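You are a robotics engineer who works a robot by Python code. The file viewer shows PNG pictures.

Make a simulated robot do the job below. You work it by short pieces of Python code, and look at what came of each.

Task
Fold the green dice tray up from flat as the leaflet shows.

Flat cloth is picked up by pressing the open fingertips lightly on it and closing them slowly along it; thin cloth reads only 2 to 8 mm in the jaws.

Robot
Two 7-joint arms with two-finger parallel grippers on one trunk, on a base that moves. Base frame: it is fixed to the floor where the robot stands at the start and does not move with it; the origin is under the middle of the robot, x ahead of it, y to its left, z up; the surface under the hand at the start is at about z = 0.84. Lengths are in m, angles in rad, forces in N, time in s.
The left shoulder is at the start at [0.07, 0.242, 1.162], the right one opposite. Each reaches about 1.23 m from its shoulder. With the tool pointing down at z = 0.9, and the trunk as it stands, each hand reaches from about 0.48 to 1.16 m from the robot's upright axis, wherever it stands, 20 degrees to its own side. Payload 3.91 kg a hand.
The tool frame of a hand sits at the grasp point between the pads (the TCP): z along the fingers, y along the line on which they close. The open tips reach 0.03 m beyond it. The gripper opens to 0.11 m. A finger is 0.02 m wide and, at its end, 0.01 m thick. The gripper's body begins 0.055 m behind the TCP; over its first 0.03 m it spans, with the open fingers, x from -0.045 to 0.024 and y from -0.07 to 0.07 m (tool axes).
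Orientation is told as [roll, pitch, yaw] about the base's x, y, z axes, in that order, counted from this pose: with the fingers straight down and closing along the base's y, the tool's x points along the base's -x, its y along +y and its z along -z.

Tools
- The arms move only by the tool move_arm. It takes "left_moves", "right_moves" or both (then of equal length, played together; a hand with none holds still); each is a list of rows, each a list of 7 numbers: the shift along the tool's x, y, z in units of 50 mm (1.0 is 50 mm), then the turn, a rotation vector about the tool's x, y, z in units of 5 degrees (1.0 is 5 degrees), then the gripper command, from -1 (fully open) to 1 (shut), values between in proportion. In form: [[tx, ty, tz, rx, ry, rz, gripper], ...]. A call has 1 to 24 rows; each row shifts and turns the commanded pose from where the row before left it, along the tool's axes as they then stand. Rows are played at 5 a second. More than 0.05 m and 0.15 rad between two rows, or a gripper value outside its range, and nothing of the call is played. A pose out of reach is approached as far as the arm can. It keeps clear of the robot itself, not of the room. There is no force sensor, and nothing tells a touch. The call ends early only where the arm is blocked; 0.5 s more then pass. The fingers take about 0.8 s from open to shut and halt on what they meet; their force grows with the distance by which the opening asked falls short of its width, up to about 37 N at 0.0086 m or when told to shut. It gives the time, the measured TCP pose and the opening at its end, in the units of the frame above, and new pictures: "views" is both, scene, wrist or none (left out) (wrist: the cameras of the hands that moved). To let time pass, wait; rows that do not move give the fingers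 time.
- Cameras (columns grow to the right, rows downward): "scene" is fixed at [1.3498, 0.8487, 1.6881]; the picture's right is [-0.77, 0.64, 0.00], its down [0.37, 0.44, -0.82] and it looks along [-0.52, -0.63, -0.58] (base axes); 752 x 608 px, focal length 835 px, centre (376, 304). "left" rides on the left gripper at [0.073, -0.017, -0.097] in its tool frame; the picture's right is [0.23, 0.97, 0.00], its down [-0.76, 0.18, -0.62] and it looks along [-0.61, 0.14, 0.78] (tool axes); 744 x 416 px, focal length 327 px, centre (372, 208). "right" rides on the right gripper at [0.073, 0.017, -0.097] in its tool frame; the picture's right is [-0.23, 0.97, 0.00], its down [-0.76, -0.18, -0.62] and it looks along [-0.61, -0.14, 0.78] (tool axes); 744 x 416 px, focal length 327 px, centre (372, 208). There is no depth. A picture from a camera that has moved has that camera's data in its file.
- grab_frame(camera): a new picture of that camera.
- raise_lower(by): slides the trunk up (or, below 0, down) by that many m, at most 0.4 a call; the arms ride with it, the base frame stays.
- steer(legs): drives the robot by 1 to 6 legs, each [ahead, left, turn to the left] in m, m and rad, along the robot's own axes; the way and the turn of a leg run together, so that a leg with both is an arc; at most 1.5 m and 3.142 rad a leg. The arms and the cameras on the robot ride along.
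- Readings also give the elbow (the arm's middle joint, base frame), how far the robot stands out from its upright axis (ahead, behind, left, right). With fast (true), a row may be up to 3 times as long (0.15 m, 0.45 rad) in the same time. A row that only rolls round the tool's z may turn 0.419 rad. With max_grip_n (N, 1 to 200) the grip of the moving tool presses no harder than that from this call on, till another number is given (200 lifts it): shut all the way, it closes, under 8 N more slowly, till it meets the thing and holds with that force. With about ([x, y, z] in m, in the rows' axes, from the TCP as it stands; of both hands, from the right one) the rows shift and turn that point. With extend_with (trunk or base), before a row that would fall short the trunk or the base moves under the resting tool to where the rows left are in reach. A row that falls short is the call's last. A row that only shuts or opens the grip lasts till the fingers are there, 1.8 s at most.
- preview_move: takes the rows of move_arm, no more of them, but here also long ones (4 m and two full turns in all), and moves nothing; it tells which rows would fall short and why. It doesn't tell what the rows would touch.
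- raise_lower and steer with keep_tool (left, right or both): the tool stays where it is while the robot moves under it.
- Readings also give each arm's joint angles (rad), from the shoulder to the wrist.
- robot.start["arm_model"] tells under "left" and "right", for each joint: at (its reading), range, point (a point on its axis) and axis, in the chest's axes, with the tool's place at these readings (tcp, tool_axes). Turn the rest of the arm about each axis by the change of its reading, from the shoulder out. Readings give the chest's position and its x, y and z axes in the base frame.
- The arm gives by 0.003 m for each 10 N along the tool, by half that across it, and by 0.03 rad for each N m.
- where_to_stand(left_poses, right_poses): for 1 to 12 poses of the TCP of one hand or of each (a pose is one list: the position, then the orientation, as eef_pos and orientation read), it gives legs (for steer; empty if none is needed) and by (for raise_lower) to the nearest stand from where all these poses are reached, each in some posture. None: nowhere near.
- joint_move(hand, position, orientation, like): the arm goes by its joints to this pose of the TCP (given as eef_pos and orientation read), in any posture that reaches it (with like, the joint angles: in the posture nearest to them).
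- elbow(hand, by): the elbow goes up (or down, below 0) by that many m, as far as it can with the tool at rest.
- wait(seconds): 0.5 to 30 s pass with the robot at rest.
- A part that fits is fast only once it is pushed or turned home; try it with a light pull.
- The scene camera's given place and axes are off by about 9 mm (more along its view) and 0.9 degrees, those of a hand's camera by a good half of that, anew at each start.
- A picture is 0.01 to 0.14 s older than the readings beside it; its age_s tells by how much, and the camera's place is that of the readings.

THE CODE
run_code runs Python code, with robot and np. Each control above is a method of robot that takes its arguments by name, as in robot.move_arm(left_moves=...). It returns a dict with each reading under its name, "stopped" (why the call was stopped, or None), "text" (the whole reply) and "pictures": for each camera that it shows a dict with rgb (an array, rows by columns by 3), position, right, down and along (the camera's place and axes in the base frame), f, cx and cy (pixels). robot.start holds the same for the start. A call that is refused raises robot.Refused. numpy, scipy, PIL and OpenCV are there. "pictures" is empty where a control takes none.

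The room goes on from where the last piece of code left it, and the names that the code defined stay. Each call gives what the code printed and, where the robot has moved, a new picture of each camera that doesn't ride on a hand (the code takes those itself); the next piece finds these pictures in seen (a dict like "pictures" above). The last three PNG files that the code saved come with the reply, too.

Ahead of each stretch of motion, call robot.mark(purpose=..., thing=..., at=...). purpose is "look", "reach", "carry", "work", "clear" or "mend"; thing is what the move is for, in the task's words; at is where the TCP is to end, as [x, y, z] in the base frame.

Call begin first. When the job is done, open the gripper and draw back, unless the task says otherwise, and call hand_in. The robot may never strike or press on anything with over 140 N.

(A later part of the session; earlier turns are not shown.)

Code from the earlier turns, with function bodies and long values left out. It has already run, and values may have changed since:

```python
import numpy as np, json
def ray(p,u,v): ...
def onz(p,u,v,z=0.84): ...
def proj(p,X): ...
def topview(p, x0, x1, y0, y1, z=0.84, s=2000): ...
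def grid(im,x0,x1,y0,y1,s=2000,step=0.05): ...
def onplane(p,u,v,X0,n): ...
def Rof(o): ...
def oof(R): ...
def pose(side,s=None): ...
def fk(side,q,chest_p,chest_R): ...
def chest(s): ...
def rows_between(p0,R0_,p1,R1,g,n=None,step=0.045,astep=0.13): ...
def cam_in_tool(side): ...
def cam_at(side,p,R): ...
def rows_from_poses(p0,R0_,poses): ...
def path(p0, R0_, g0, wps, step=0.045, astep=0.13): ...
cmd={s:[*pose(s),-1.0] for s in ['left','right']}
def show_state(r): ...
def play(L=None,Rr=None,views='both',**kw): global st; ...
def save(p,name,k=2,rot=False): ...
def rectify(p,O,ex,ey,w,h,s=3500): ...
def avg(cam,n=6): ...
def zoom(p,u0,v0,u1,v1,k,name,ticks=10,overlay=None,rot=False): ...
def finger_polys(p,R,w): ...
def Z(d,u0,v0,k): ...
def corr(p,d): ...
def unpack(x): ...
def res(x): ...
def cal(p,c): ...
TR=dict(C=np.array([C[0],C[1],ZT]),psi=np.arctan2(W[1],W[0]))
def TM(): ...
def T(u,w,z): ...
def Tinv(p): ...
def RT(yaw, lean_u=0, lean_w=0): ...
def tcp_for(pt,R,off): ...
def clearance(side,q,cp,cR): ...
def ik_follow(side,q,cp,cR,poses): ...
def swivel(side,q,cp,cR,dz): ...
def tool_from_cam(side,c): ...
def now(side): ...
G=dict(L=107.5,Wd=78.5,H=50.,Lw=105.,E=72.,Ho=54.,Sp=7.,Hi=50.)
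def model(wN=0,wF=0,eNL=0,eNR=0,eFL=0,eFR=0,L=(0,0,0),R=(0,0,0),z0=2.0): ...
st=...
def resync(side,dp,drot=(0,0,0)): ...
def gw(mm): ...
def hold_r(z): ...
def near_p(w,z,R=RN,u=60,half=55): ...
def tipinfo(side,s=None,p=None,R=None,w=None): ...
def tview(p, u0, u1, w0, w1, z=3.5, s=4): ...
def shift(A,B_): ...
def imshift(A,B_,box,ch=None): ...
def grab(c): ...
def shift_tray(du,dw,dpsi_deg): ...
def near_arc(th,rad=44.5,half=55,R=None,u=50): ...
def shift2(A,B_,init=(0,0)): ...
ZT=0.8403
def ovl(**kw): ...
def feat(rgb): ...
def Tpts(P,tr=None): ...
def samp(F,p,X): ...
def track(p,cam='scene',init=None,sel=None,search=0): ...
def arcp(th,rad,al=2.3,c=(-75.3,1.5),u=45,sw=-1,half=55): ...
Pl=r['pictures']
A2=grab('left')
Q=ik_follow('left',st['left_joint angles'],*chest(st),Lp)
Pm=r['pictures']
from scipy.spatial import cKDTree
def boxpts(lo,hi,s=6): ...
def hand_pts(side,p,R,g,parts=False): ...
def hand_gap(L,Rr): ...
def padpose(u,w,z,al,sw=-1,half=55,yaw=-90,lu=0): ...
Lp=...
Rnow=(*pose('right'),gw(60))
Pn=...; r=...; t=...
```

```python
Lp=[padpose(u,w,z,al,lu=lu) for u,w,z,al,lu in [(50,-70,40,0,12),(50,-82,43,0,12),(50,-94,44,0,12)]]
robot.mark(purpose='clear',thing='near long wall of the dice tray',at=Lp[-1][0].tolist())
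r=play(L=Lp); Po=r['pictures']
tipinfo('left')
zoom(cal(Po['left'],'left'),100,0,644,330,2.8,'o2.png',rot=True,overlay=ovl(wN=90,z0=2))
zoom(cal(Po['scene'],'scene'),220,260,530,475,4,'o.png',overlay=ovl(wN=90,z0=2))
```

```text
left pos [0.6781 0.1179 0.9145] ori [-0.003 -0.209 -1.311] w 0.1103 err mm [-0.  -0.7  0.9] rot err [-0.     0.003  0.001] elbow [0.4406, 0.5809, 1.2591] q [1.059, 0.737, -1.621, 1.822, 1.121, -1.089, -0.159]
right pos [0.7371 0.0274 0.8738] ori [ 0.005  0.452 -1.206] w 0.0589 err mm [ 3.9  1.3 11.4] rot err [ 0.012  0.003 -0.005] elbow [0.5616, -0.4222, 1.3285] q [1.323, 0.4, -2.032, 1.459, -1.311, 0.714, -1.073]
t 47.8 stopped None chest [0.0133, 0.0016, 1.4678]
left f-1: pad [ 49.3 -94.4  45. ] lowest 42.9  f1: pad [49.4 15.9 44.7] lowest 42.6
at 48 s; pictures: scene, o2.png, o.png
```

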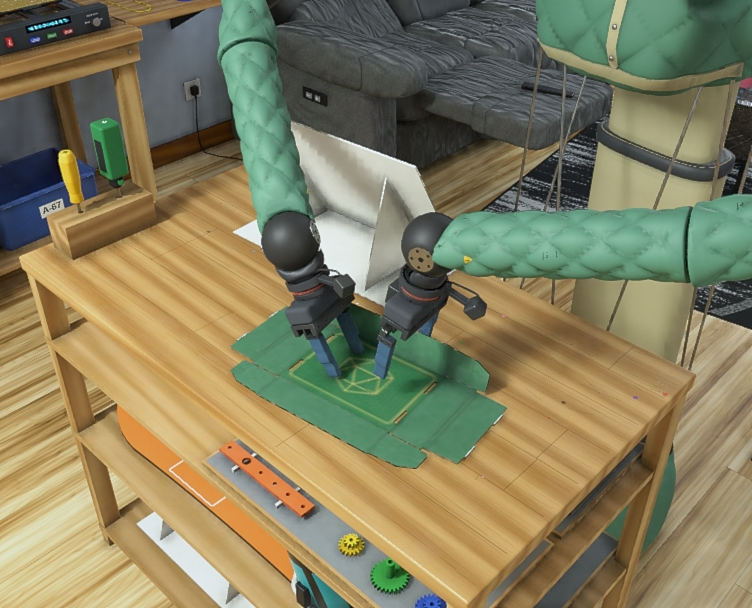

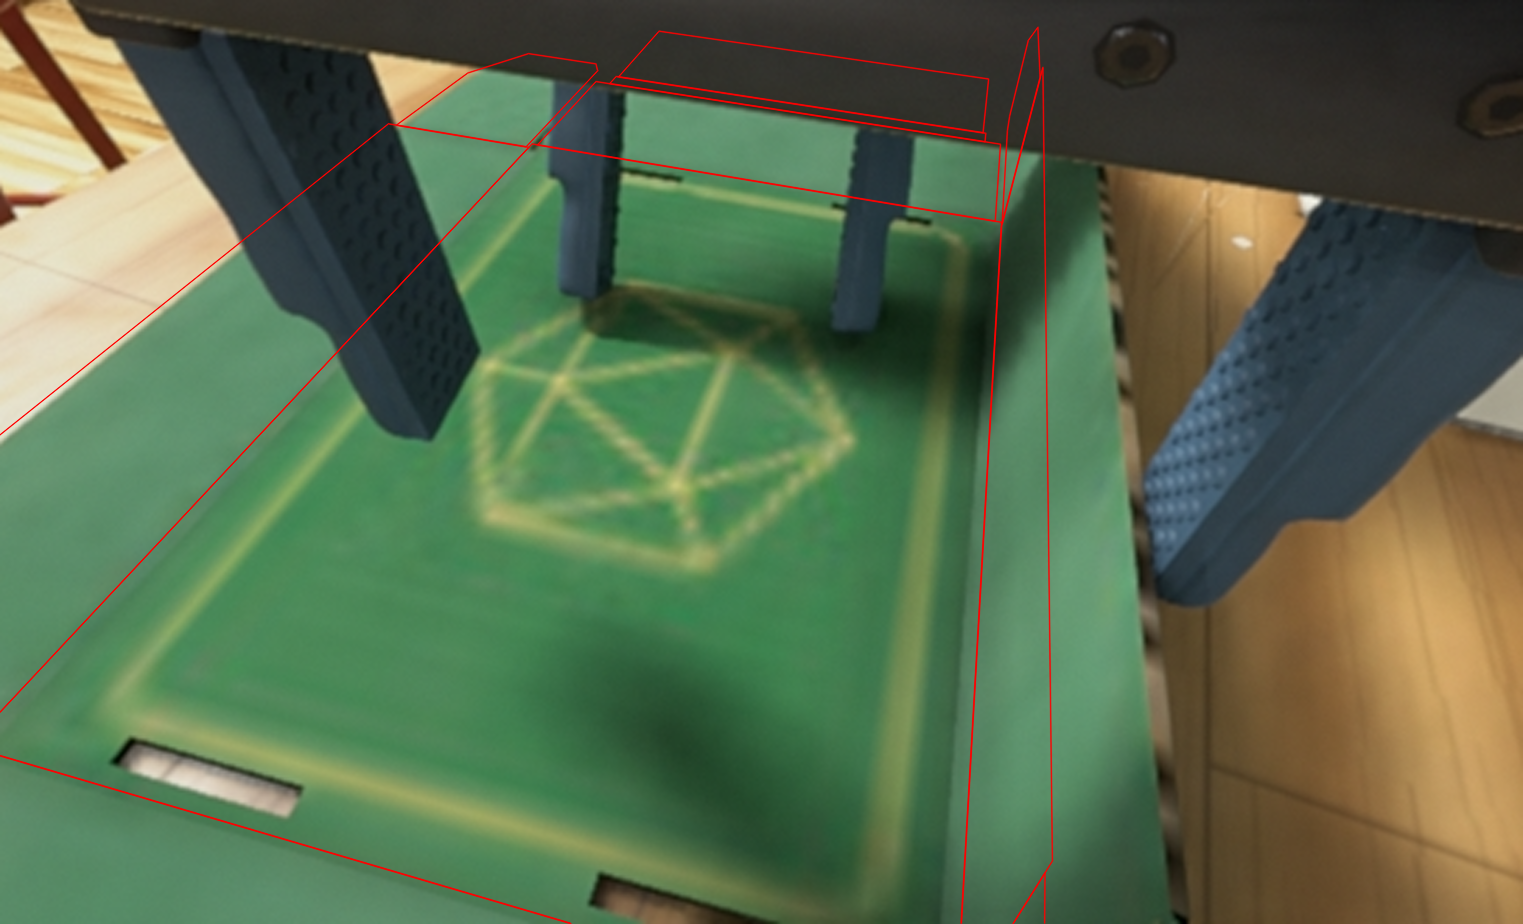

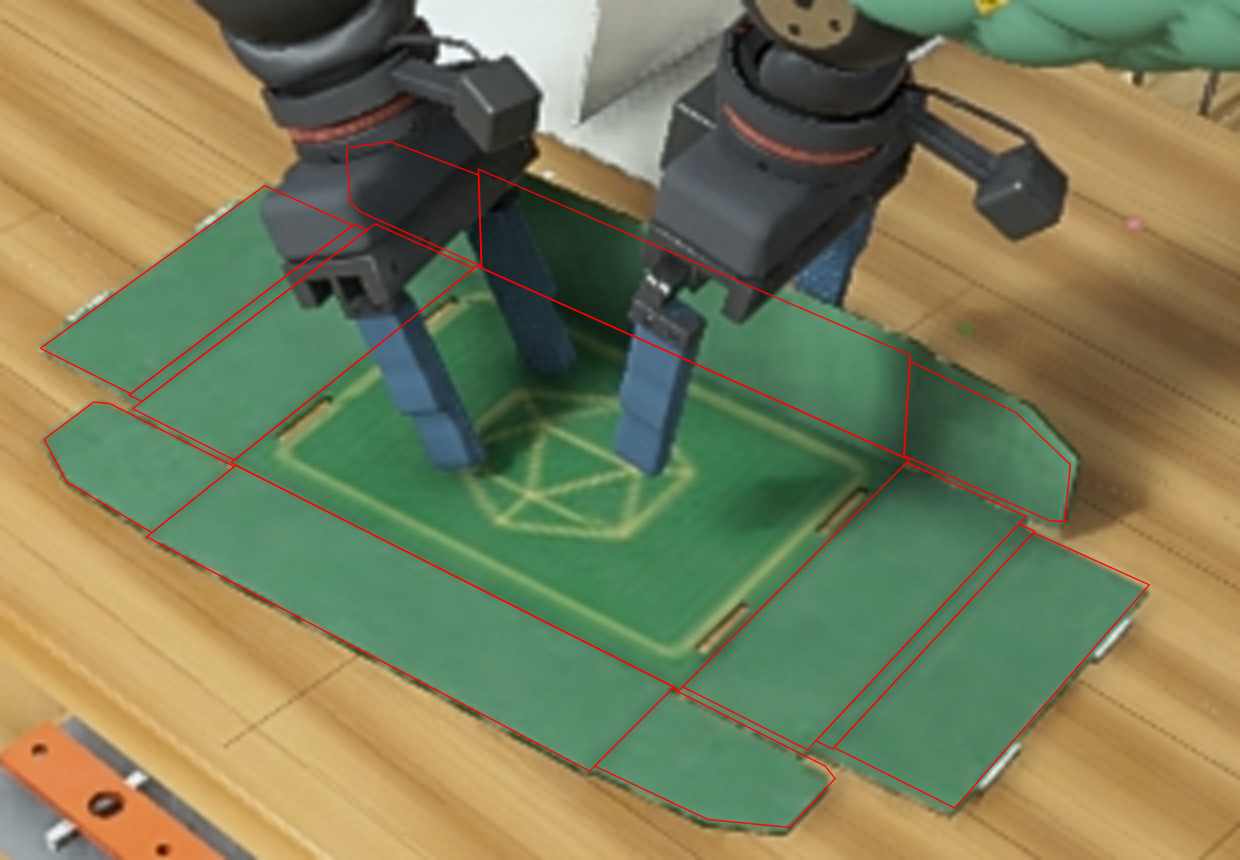

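```python
Lp=[padpose(u,w,z,al,lu=lu) for u,w,z,al,lu in [(50,-103,36,0,12),(50,-113,29,0,12)]]
r=play(L=Lp); Pp=r['pictures']
tipinfo('left')
zoom(cal(Pp['left'],'left'),100,0,644,330,2.8,'o2.png',rot=True,overlay=ovl(wN=70,z0=2))
zoom(cal(Pp['scene'],'scene'),220,260,530,475,4,'o.png',overlay=ovl(wN=70,z0=2))
```

```text
left pos [0.6597 0.113  0.8991] ori [-0.003 -0.209 -1.311] w 0.1103 err mm [-0.  -0.7  0.5] rot err [-0.     0.003  0.001] elbow [0.4346, 0.5794, 1.2495] q [1.033, 0.737, -1.63, 1.84, 1.082, -1.079, -0.133]
right pos [0.737  0.0274 0.8738] ori [ 0.005  0.452 -1.206] w 0.0589 err mm [ 3.8  1.3 11.4] rot err [ 0.012  0.003 -0.005] elbow [0.5616, -0.4222, 1.3285] q [1.323, 0.4, -2.03, 1.459, -1.311, 0.714, -1.073]
t 48.7 stopped None chest [0.0132, 0.0016, 1.4679]
left f-1: pad [  49.3 -113.5   29.6] lowest 27.5  f1: pad [49.3 -3.2 29.3] lowest 27.2
at 49 s; pictures: scene, o2.png, o.png
```

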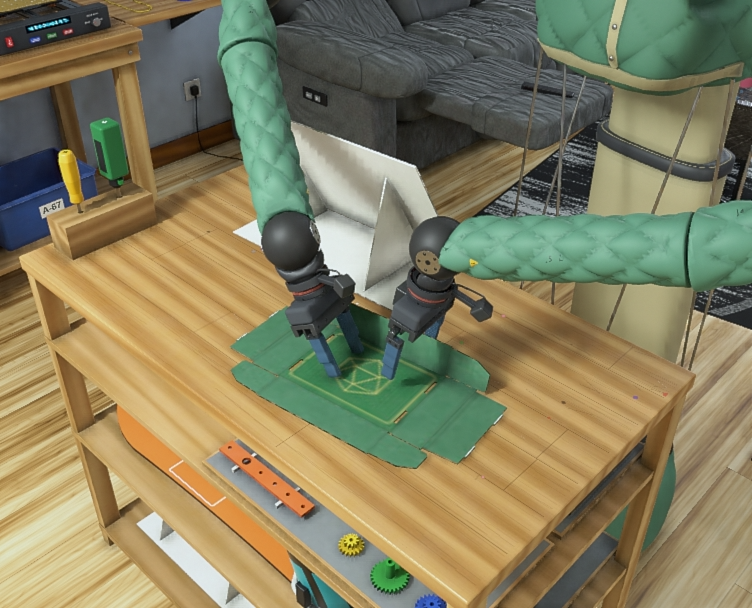

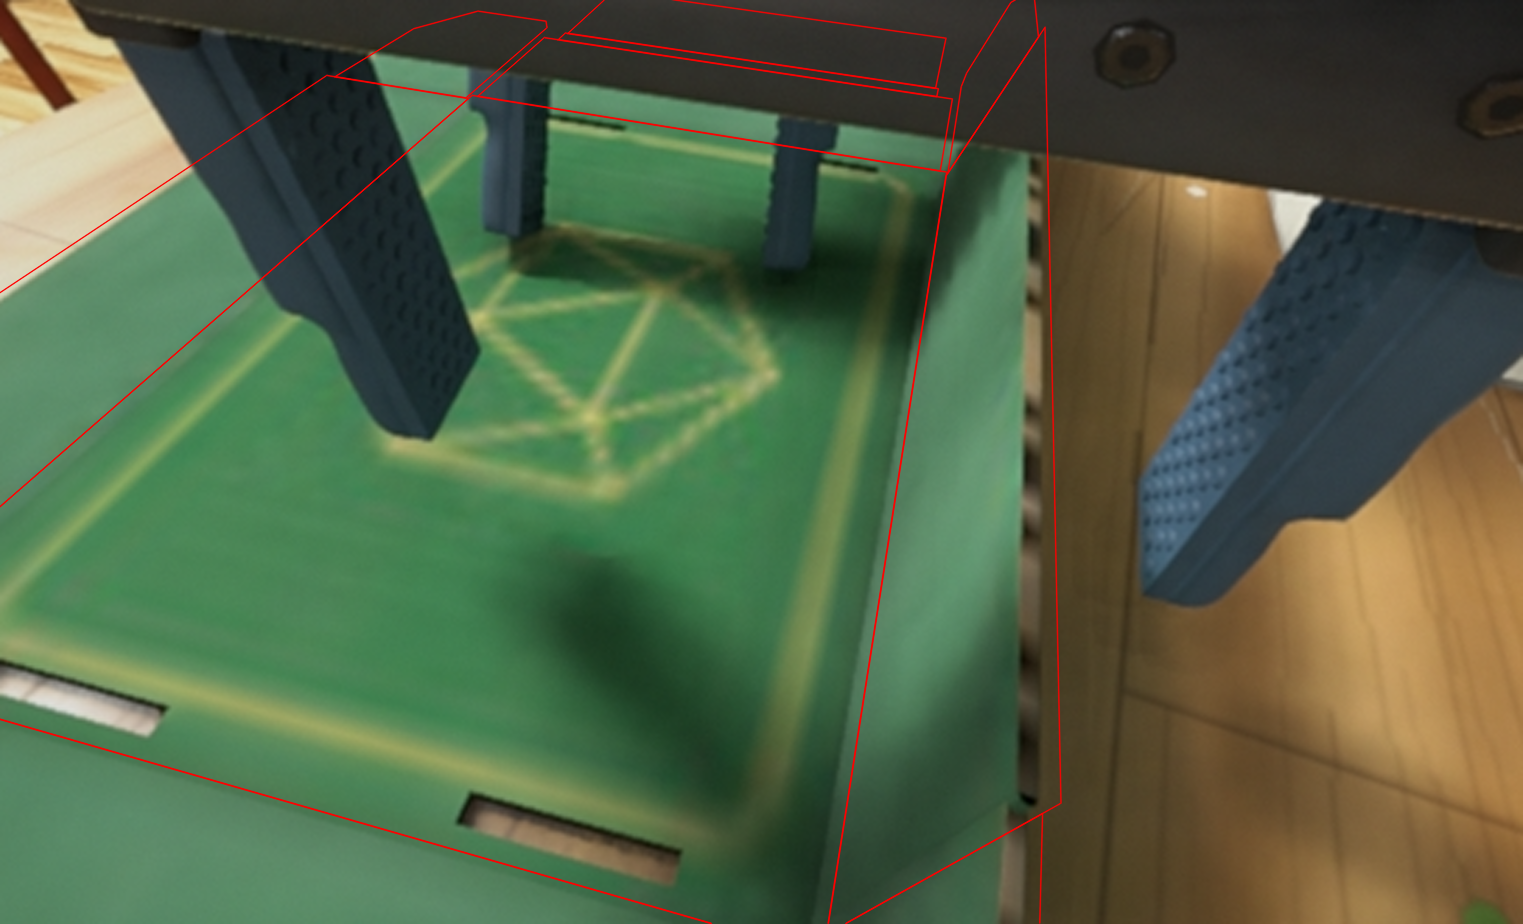

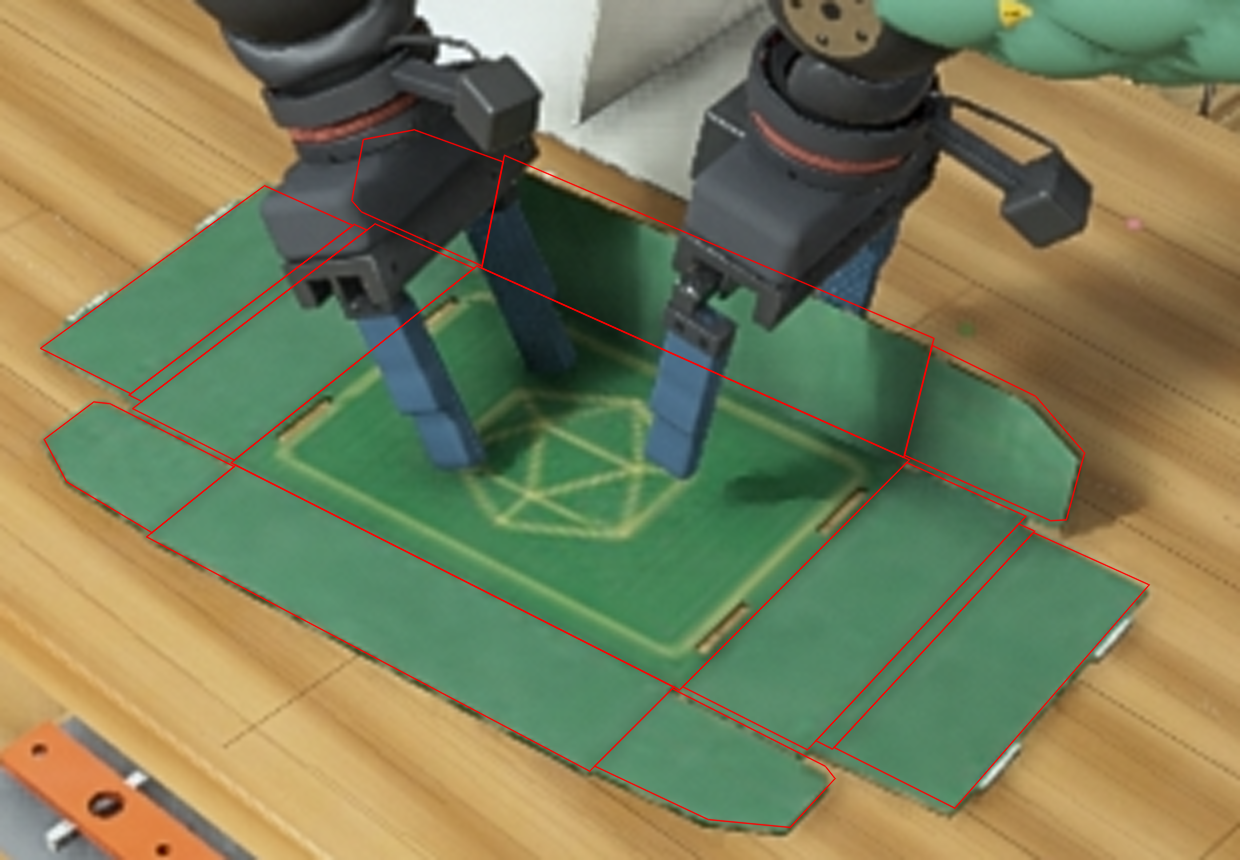

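```python
G.update(Wd=77.0,H=52.5)
def ovl(**kw):
    kw.setdefault('z0',3.0); return [(v,(255,0,0)) for v in model(**kw).values()]
def wall_angle(p,cam,u,v,sw,H=None):
    H=H or G['H']; o,d=ray(cal(p,cam),u,v); o2=Tinv(o); d2=Tinv(o+d*0.1)-o2
    A=np.array([o2[1]-sw*G['Wd'],o2[2]-3]); B_=d2[1:]
    a_,b_,c_=B_@B_,2*A@B_,A@A-H*H; s=(-b_-np.sqrt(b_*b_-4*a_*c_))/(2*a_); q=A+B_*s
    return np.degrees(np.arctan2(q[1],sw*q[0]))
def unz(x,y,box=(100,0,644,330),k=2.8): return box[2]-x/k,box[3]-y/k
print('bent',wall_angle(Pn['left'],'left',*unz(1098,500),-1),'rest',wall_angle(Pp['left'],'left',*unz(1022,500),-1))
def wallpush(th,r=42,sw=-1,u=50,lu=12,half=55):
    t=np.radians(th); w=sw*(G['Wd']+r*np.cos(t)+3*np.sin(t)); z=3+r*np.sin(t)-3*np.cos(t)
    return padpose(u,w,z+10*np.sin(np.radians(lu)),0,sw=sw,lu=lu,half=half)
Rh=RT(-90,lean_u=-25)
def hold_r(z,w=0,u=-45,op=30): return (tcp_for(T(u,w,z),Rh,[-10,0,30]),Rh,gw(op))
Rp=[hold_r(0,-9,op=60),hold_r(6,-6,op=55),hold_r(6,-3,op=35),hold_r(5,-1),hold_r(-2,-2),hold_r(-8,-4)]
Lp=[padpose(50,-110,33,0,lu=12),padpose(50,-104,38,0,lu=12),padpose(50,-100,42,0,lu=12),padpose(50,-98,43,0,lu=12),padpose(50,-96,44,0,lu=12),padpose(50,-92,44,0,lu=12)]+[wallpush(t_) for t_ in (90,105,118,128,135,136)]
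print([round(hand_gap(x,hold_r(3))) for x in Lp])
robot.mark(purpose='work',thing='near long wall of the dice tray',at=Lp[-1][0].tolist())
r=play(L=Lp,Rr=Rp); Pq=r['pictures']; tipinfo('left'); tipinfo('right')
t=track(Pq['scene'],sel=lambda P:P[:,1]>-25)
zoom(cal(Pq['left'],'left'),100,0,644,330,2.8,'o2.png',rot=True,overlay=ovl(wN=135))
Lp=[wallpush(120),wallpush(105),wallpush(90),padpose(50,-90,47,0,lu=12)]
robot.mark(purpose='clear',thing='near long wall of the dice tray',at=Lp[-1][0].tolist())
r=play(L=Lp); Pr=r['pictures']; tipinfo('left')
t=track(Pr['scene'],sel=lambda P:P[:,1]>-60)
zoom(cal(Pr['left'],'left'),100,0,644,330,2.8,'o.png',rot=True,overlay=ovl(wN=90))
```

```text
bent 117.98345972085835 rest 74.1914878416487
[53, 48, 45, 44, 42, 40, 33, 29, 29, 30, 31, 31]
left pos [0.7217 0.1281 0.9069] ori [-0.013 -0.208 -1.31 ] w 0.1103 err mm [-0.  -2.   0.8] rot err [-0.002  0.013 -0.   ] elbow [0.4517, 0.5646, 1.2585] q [1.073, 0.71, -1.607, 1.712, 1.194, -1.077, -0.26]
right pos [0.7399 0.0274 0.8734] ori [ 0.001  0.444 -1.317] w 0.0297 err mm [1.2 1.2 9.7] rot err [ 0.008  0.001 -0.005] elbow [0.56, -0.4223, 1.3313] q [1.333, 0.401, -2.049, 1.47, -1.347, 0.668, -0.934]
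t 51.2 stopped None chest [0.0107, 0.001, 1.467]
left f-1: pad [ 48.1 -50.   38. ] lowest 35.9  f1: pad [48.1 60.3 36.5] lowest 34.4
right f-1: pad [-34.8 -17.3   6. ] lowest 1.7  f1: pad [-34.9  12.4   6. ] lowest 1.7
track: du,dw -0.35 -0.26 dpsi -0.20 corr 1.00 n 6934
left pos [0.6832 0.1182 0.9171] ori [-0.002 -0.207 -1.31 ] w 0.1103 err mm [ 1.2 -1.4  0.5] rot err [0.002 0.003 0.002] elbow [0.4401, 0.578, 1.2616] q [1.073, 0.737, -1.628, 1.817, 1.133, -1.086, -0.166]
right pos [0.7399 0.0274 0.8734] ori [ 0.001  0.444 -1.317] w 0.0297 err mm [1.2 1.2 9.7] rot err [ 0.008  0.001 -0.005] elbow [0.5622, -0.422, 1.3309] q [1.335, 0.401, -2.049, 1.473, -1.347, 0.668, -0.932]
t 52.4 stopped None chest [0.0114, 0.001, 1.4656]
left f-1: pad [ 48.3 -89.4  47.5] lowest 45.5  f1: pad [48.5 20.9 47.3] lowest 45.3
track: du,dw -0.34 -0.24 dpsi -0.23 corr 1.00 n 9513
at 52 s; pictures: scene, o2.png, o.png
```

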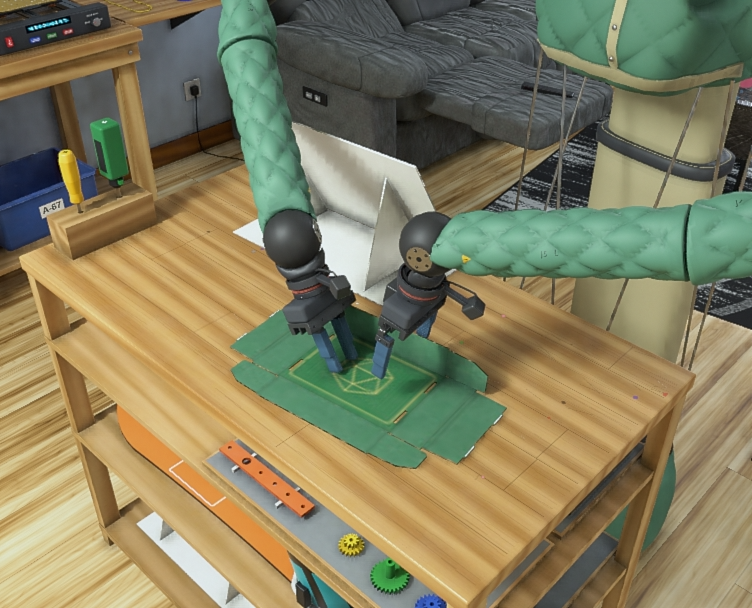

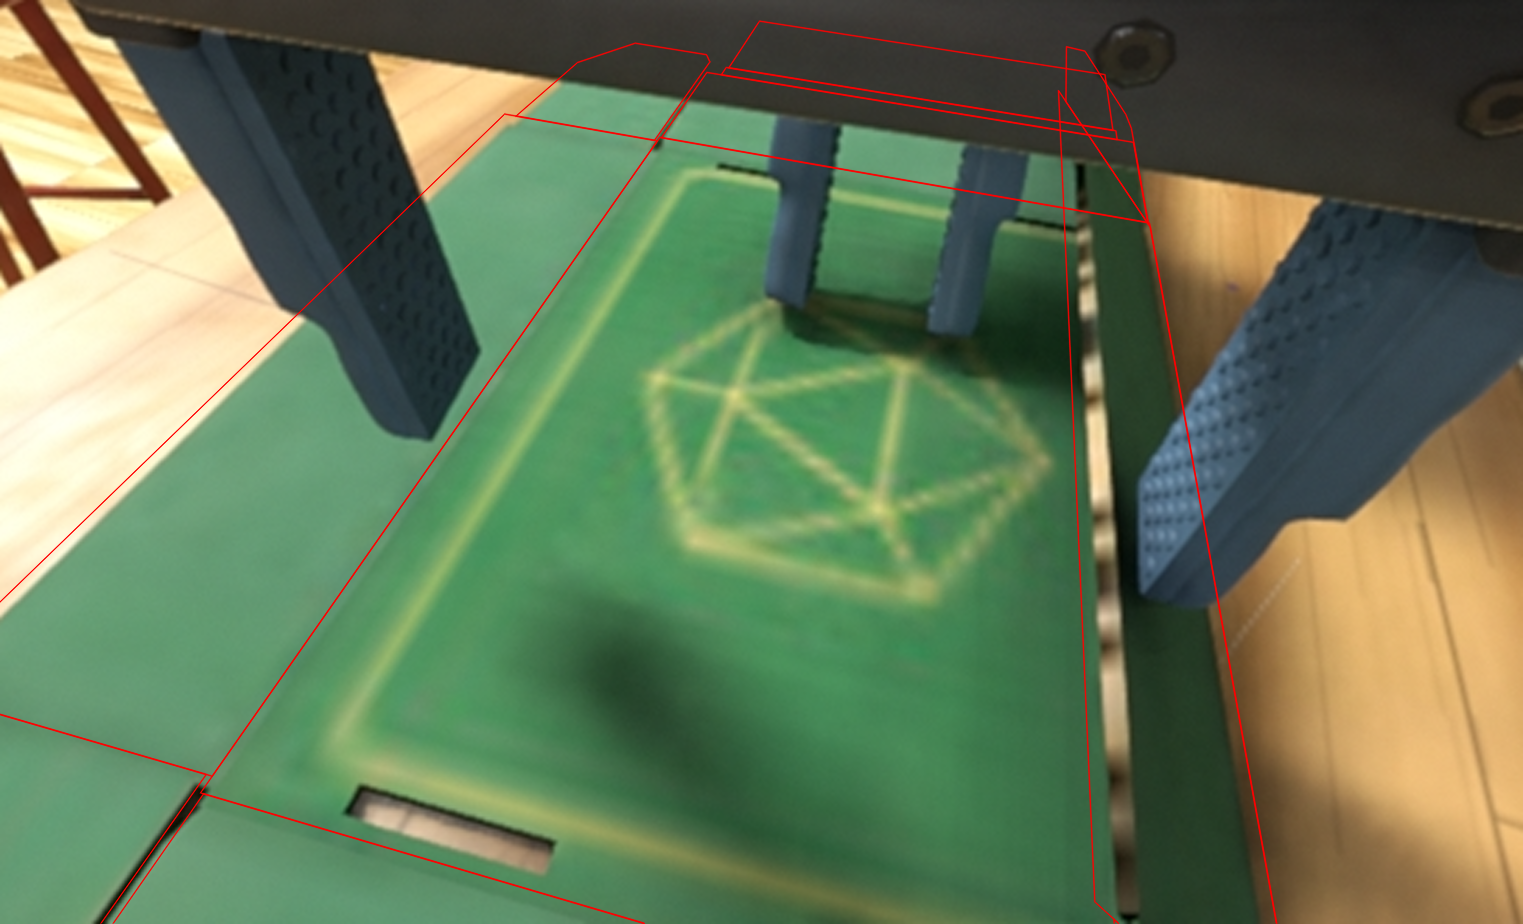

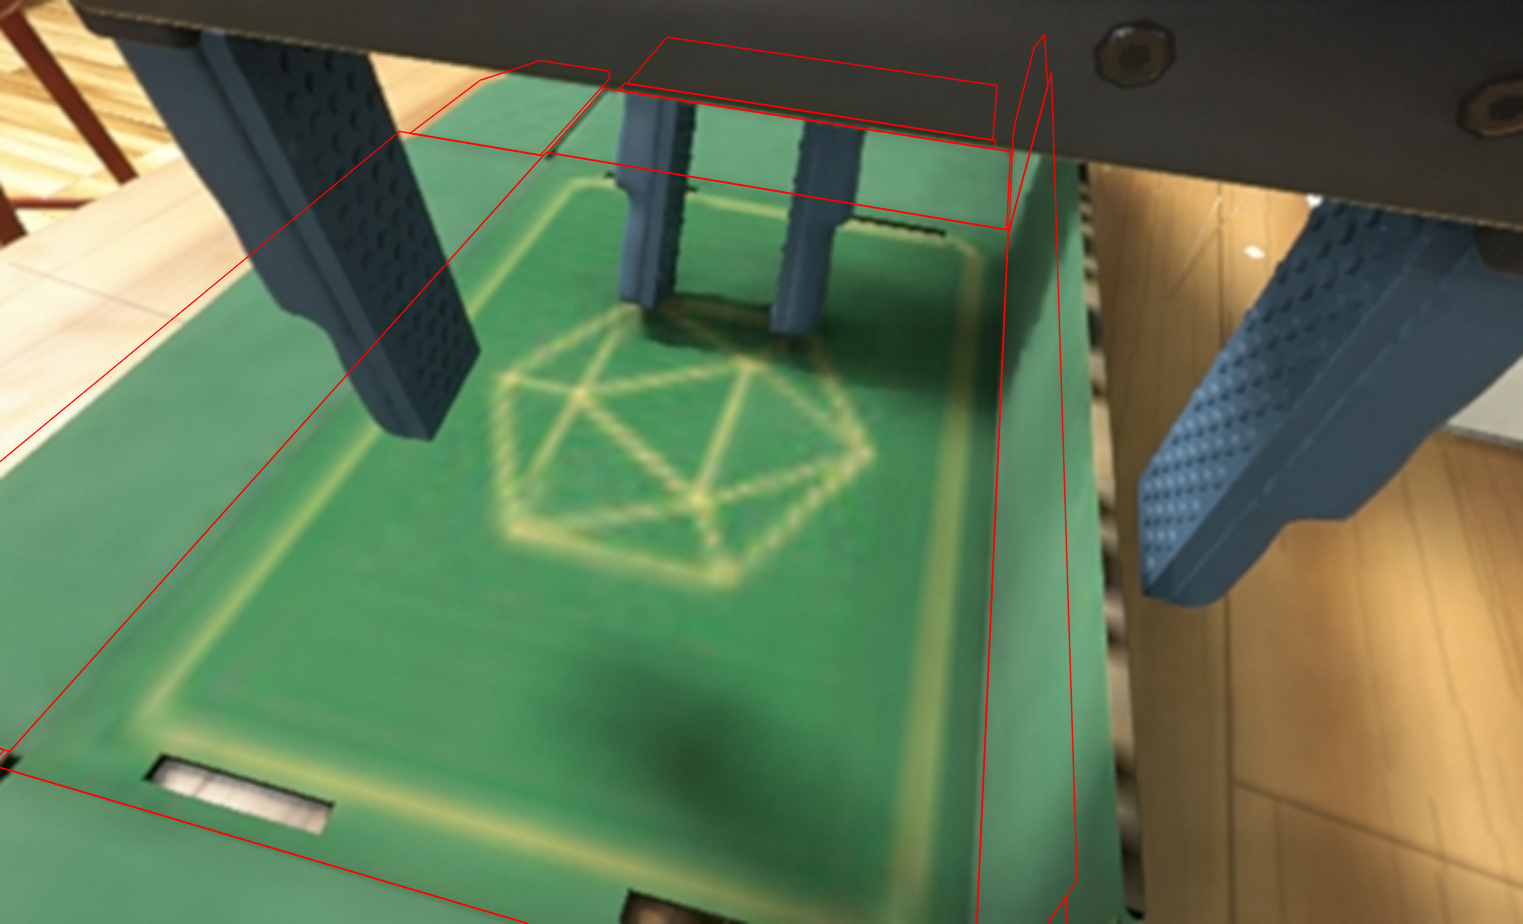

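```python
TR.update(t)
print('bent',wall_angle(Pq['left'],'left',*unz(1092,500),-1),'rest',wall_angle(Pr['left'],'left',*unz(1097,500),-1))
print('bent',wall_angle(Pq['left'],'left',*unz(1110,880),-1),'rest',wall_angle(Pr['left'],'left',*unz(1121,880),-1))
zoom(cal(grab('scene'),'scene'),220,260,530,475,4,'o.png',overlay=ovl(wN=85))
```

```text
bent 132.4661071849502 rest 85.04150400703013
bent 132.84874439480376 rest 84.97893964149301
at 52 s; pictures: o.png
```

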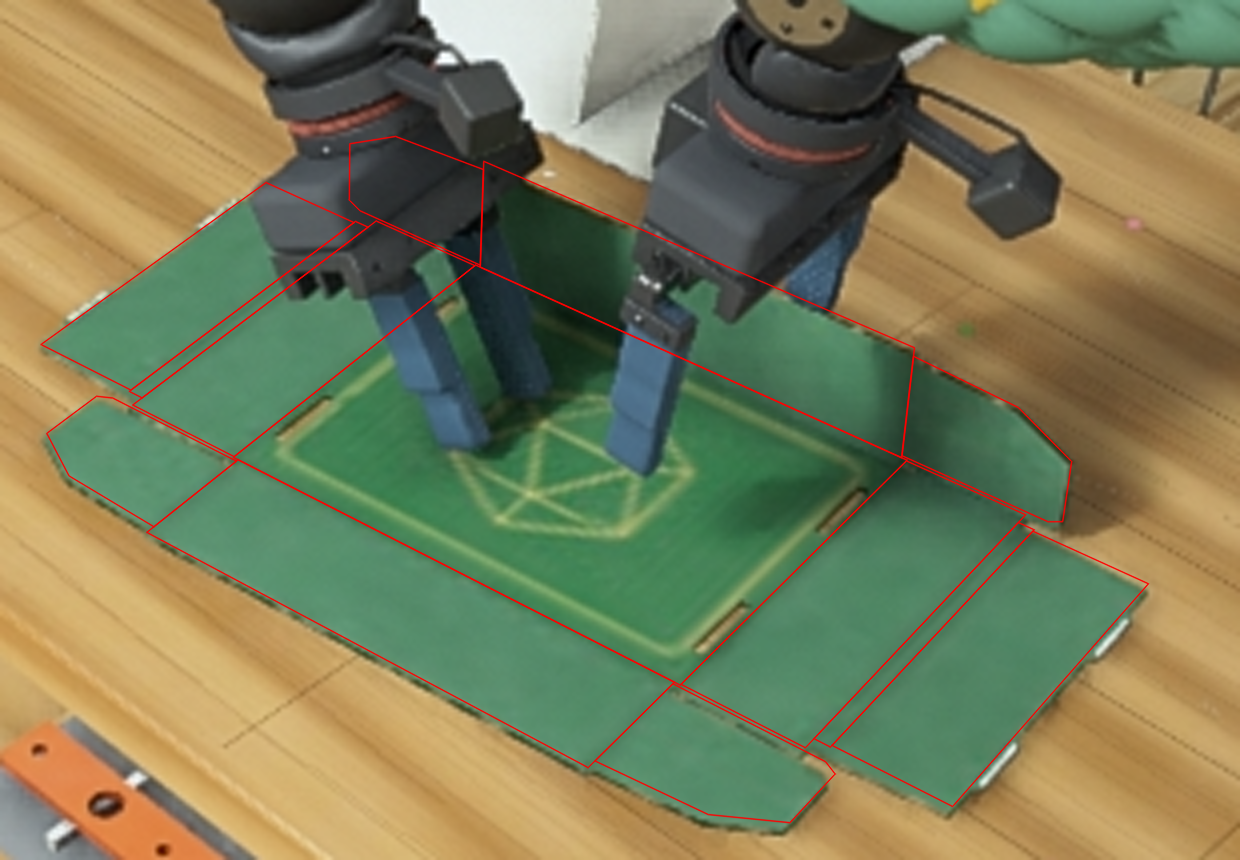

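```python
Lp=[wallpush(t_) for t_ in (95,112,126,136,141,141,128,110,92)]+[padpose(50,-90,50,0,lu=12)]
robot.mark(purpose='work',thing='near long wall of the dice tray',at=wallpush(141)[0].tolist())
r=play(L=Lp); Ps=r['pictures']
zoom(cal(Ps['left'],'left'),100,0,644,330,2.8,'o.png',rot=True,overlay=ovl(wN=90))
t=track(Ps['scene'],sel=lambda P:P[:,1]>-60); TR.update(t)
Lp=[padpose(51,-88,70,0,lu=12),padpose(53,-62,74,0,lu=12),padpose(53,-25,62,0,lu=9),padpose(50,120,38,1,sw=1,lu=4),padpose(46,133,17,2.6,sw=1),padpose(45,135,5,2.6,sw=1)]
print([round(hand_gap(x,hold_r(3))) for x in Lp])
robot.mark(purpose='reach',thing='far long wall of the dice tray',at=Lp[-1][0].tolist())
r=play(L=Lp); Pt=r['pictures']; tipinfo('left')
zoom(cal(Pt['left'],'left'),300,60,744,330,3.4,'o2.png',rot=True,overlay=ovl(wN=90))
```

```text
left pos [0.6811 0.119  0.9208] ori [-0.002 -0.211 -1.318] w 0.1103 err mm [-0.9 -0.4  1.2] rot err [-0.002  0.002 -0.002] elbow [0.4437, 0.5801, 1.2625] q [1.075, 0.738, -1.627, 1.822, 1.136, -1.089, -0.173]
right pos [0.7399 0.0274 0.8734] ori [ 0.001  0.444 -1.317] w 0.0297 err mm [1.2 1.2 9.7] rot err [ 0.008  0.001 -0.005] elbow [0.5622, -0.422, 1.3309] q [1.333, 0.401, -2.049, 1.471, -1.347, 0.667, -0.932]
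t 54.9 stopped None chest [0.0116, 0.0013, 1.4678]
track: du,dw -0.01 0.04 dpsi -0.00 corr 1.00 n 9609
[34, 26, 23, 23, 24, 27]
left pos [0.7957 0.1364 0.8786] ori [-0.05   0.004 -1.319] w 0.1103 err mm [-1.9 -1.5  0.8] rot err [ 0.003  0.005 -0.003] elbow [0.5006, 0.4989, 1.2599] q [1.126, 0.56, -1.648, 1.44, 1.26, -1.237, -0.375]
right pos [0.7399 0.0273 0.8734] ori [ 0.002  0.448 -1.315] w 0.0297 err mm [1.2 1.1 9.7] rot err [ 0.012  0.001 -0.003] elbow [0.5615, -0.4233, 1.3299] q [1.335, 0.403, -2.049, 1.477, -1.351, 0.663, -0.93]
t 56.5 stopped None chest [0.0136, 0.0019, 1.4674]
left f-1: pad [44.3 22.7 11.1] lowest 11.1  f1: pad [ 44.1 132.8   5.6] lowest 5.0
at 56 s; pictures: scene, o.png, o2.png
```

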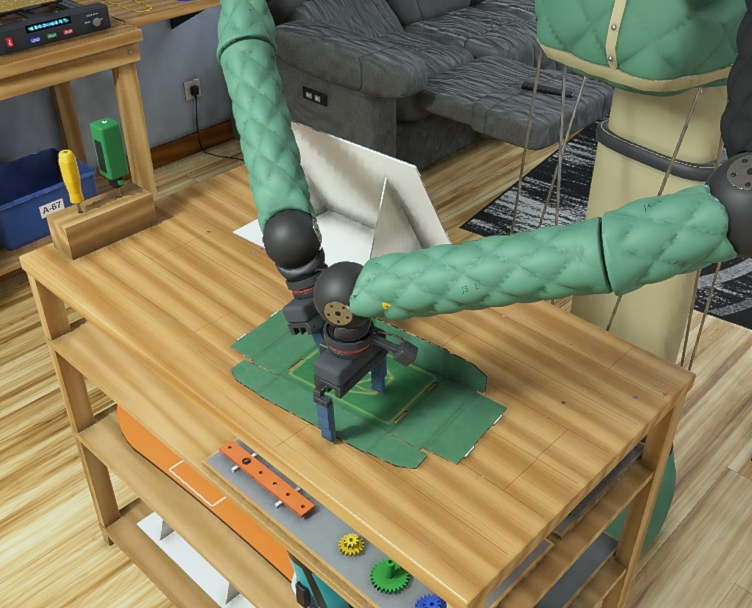

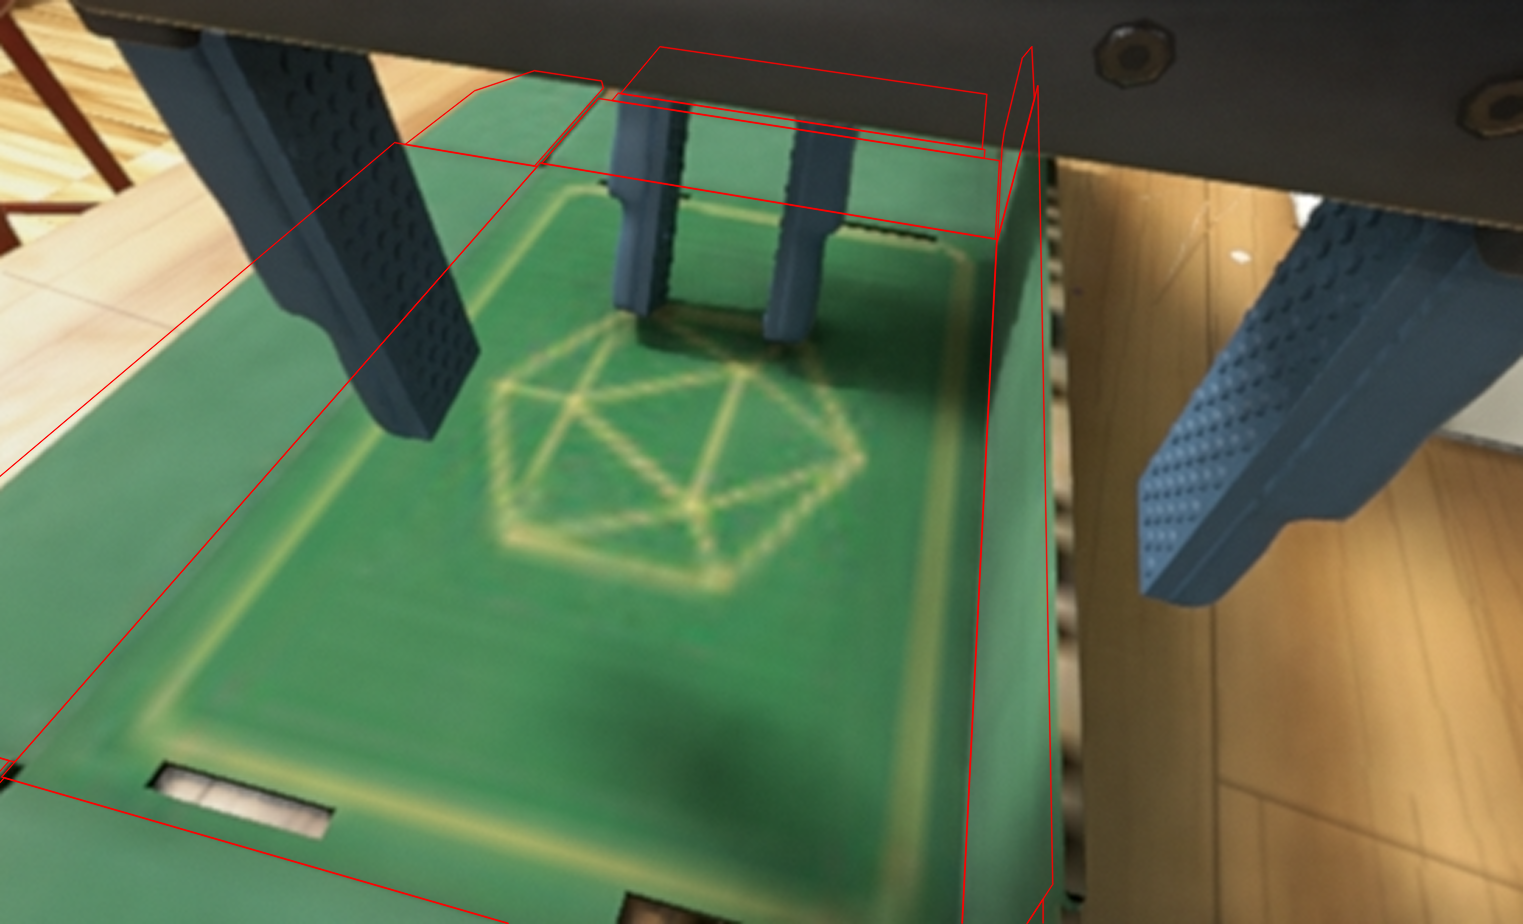

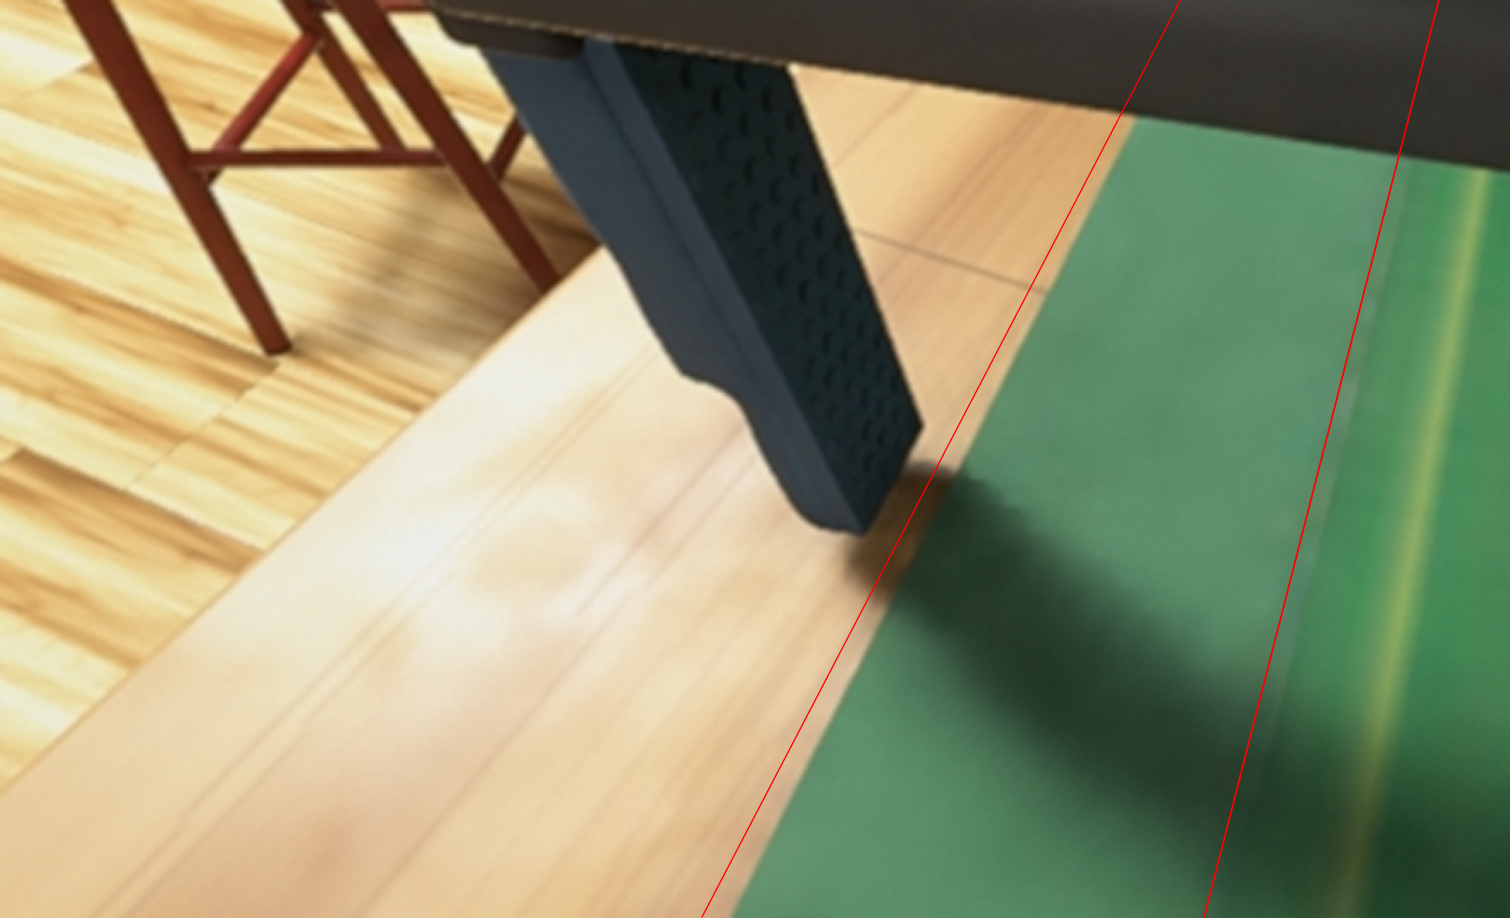

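```python
print('near rest',wall_angle(Ps['left'],'left',*unz(1053,500),-1))
def cam_cmd(side,pic,pose_=None):
    p,R=(pose_ or cmd[side])[:2]; q=cam_at(side,p,R); q['rgb']=pic['rgb']; return cal(q,side)
q=cam_cmd('left',Pt['left'])
for xy in [(1135,120),(955,480),(735,915)]:
    print(Tinv(onz(q,*unz(*xy,box=(300,60,744,330),k=3.4),ZT+0.0027)))
def fp(w,z,al=2.6,u=45,lu=0): return padpose(u,w,z,al,sw=1,lu=lu)
Lp=[fp(134,0.5),fp(132,-1.8),fp(129,-2.3),fp(125.5,-2.5),fp(125.3,0),fp(125.5,3),fp(127.5,3.3),fp(129.5,3.2),fp(131.5,3)]
robot.mark(purpose='work',thing='far long wall of the dice tray',at=Lp[-1][0].tolist())
r=play(L=Lp); Pu=r['pictures']; tipinfo('left'); tipinfo('right')
t=track(Pu['scene'],sel=lambda P:P[:,1]>-60)
zoom(Pt['scene'],290,390,440,480,9,'o.png')
zoom(Pu['scene'],290,390,440,480,9,'o2.png')
zoom(Pu['left'],400,100,600,280,6,'o3.png',rot=True)
```

```text
near rest 88.76298426557045
[-43.1724 129.379    2.7   ]
[ 41.6747 128.7997   2.7   ]
[101.0331 128.6518   2.7   ]
left pos [0.7951 0.1368 0.8774] ori [-0.048  0.003 -1.318] w 0.1103 err mm [ 0.9 -0.2  1.6] rot err [ 0.002  0.003 -0.002] elbow [0.5008, 0.4981, 1.2608] q [1.131, 0.559, -1.662, 1.442, 1.262, -1.229, -0.367]
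right pos [0.7395 0.0271 0.8734] ori [ 0.003  0.447 -1.312] w 0.0297 err mm [0.8 0.9 9.7] rot err [ 0.011  0.    -0.001] elbow [0.5585, -0.4234, 1.3312] q [1.335, 0.403, -2.049, 1.477, -1.351, 0.665, -0.932]
t 58.8 stopped None chest [0.0139, 0.0007, 1.4654]
left f-1: pad [44.8 22.2  9.8] lowest 9.8  f1: pad [ 44.6 132.4   4.5] lowest 4.0
right f-1: pad [-34.7 -17.5   6. ] lowest 1.7  f1: pad [-34.6  12.2   6.1] lowest 1.8
track: du,dw -0.09 -0.40 dpsi 0.28 corr 0.97 n 6233
at 59 s; pictures: scene, o.png, o2.png, o3.png
```

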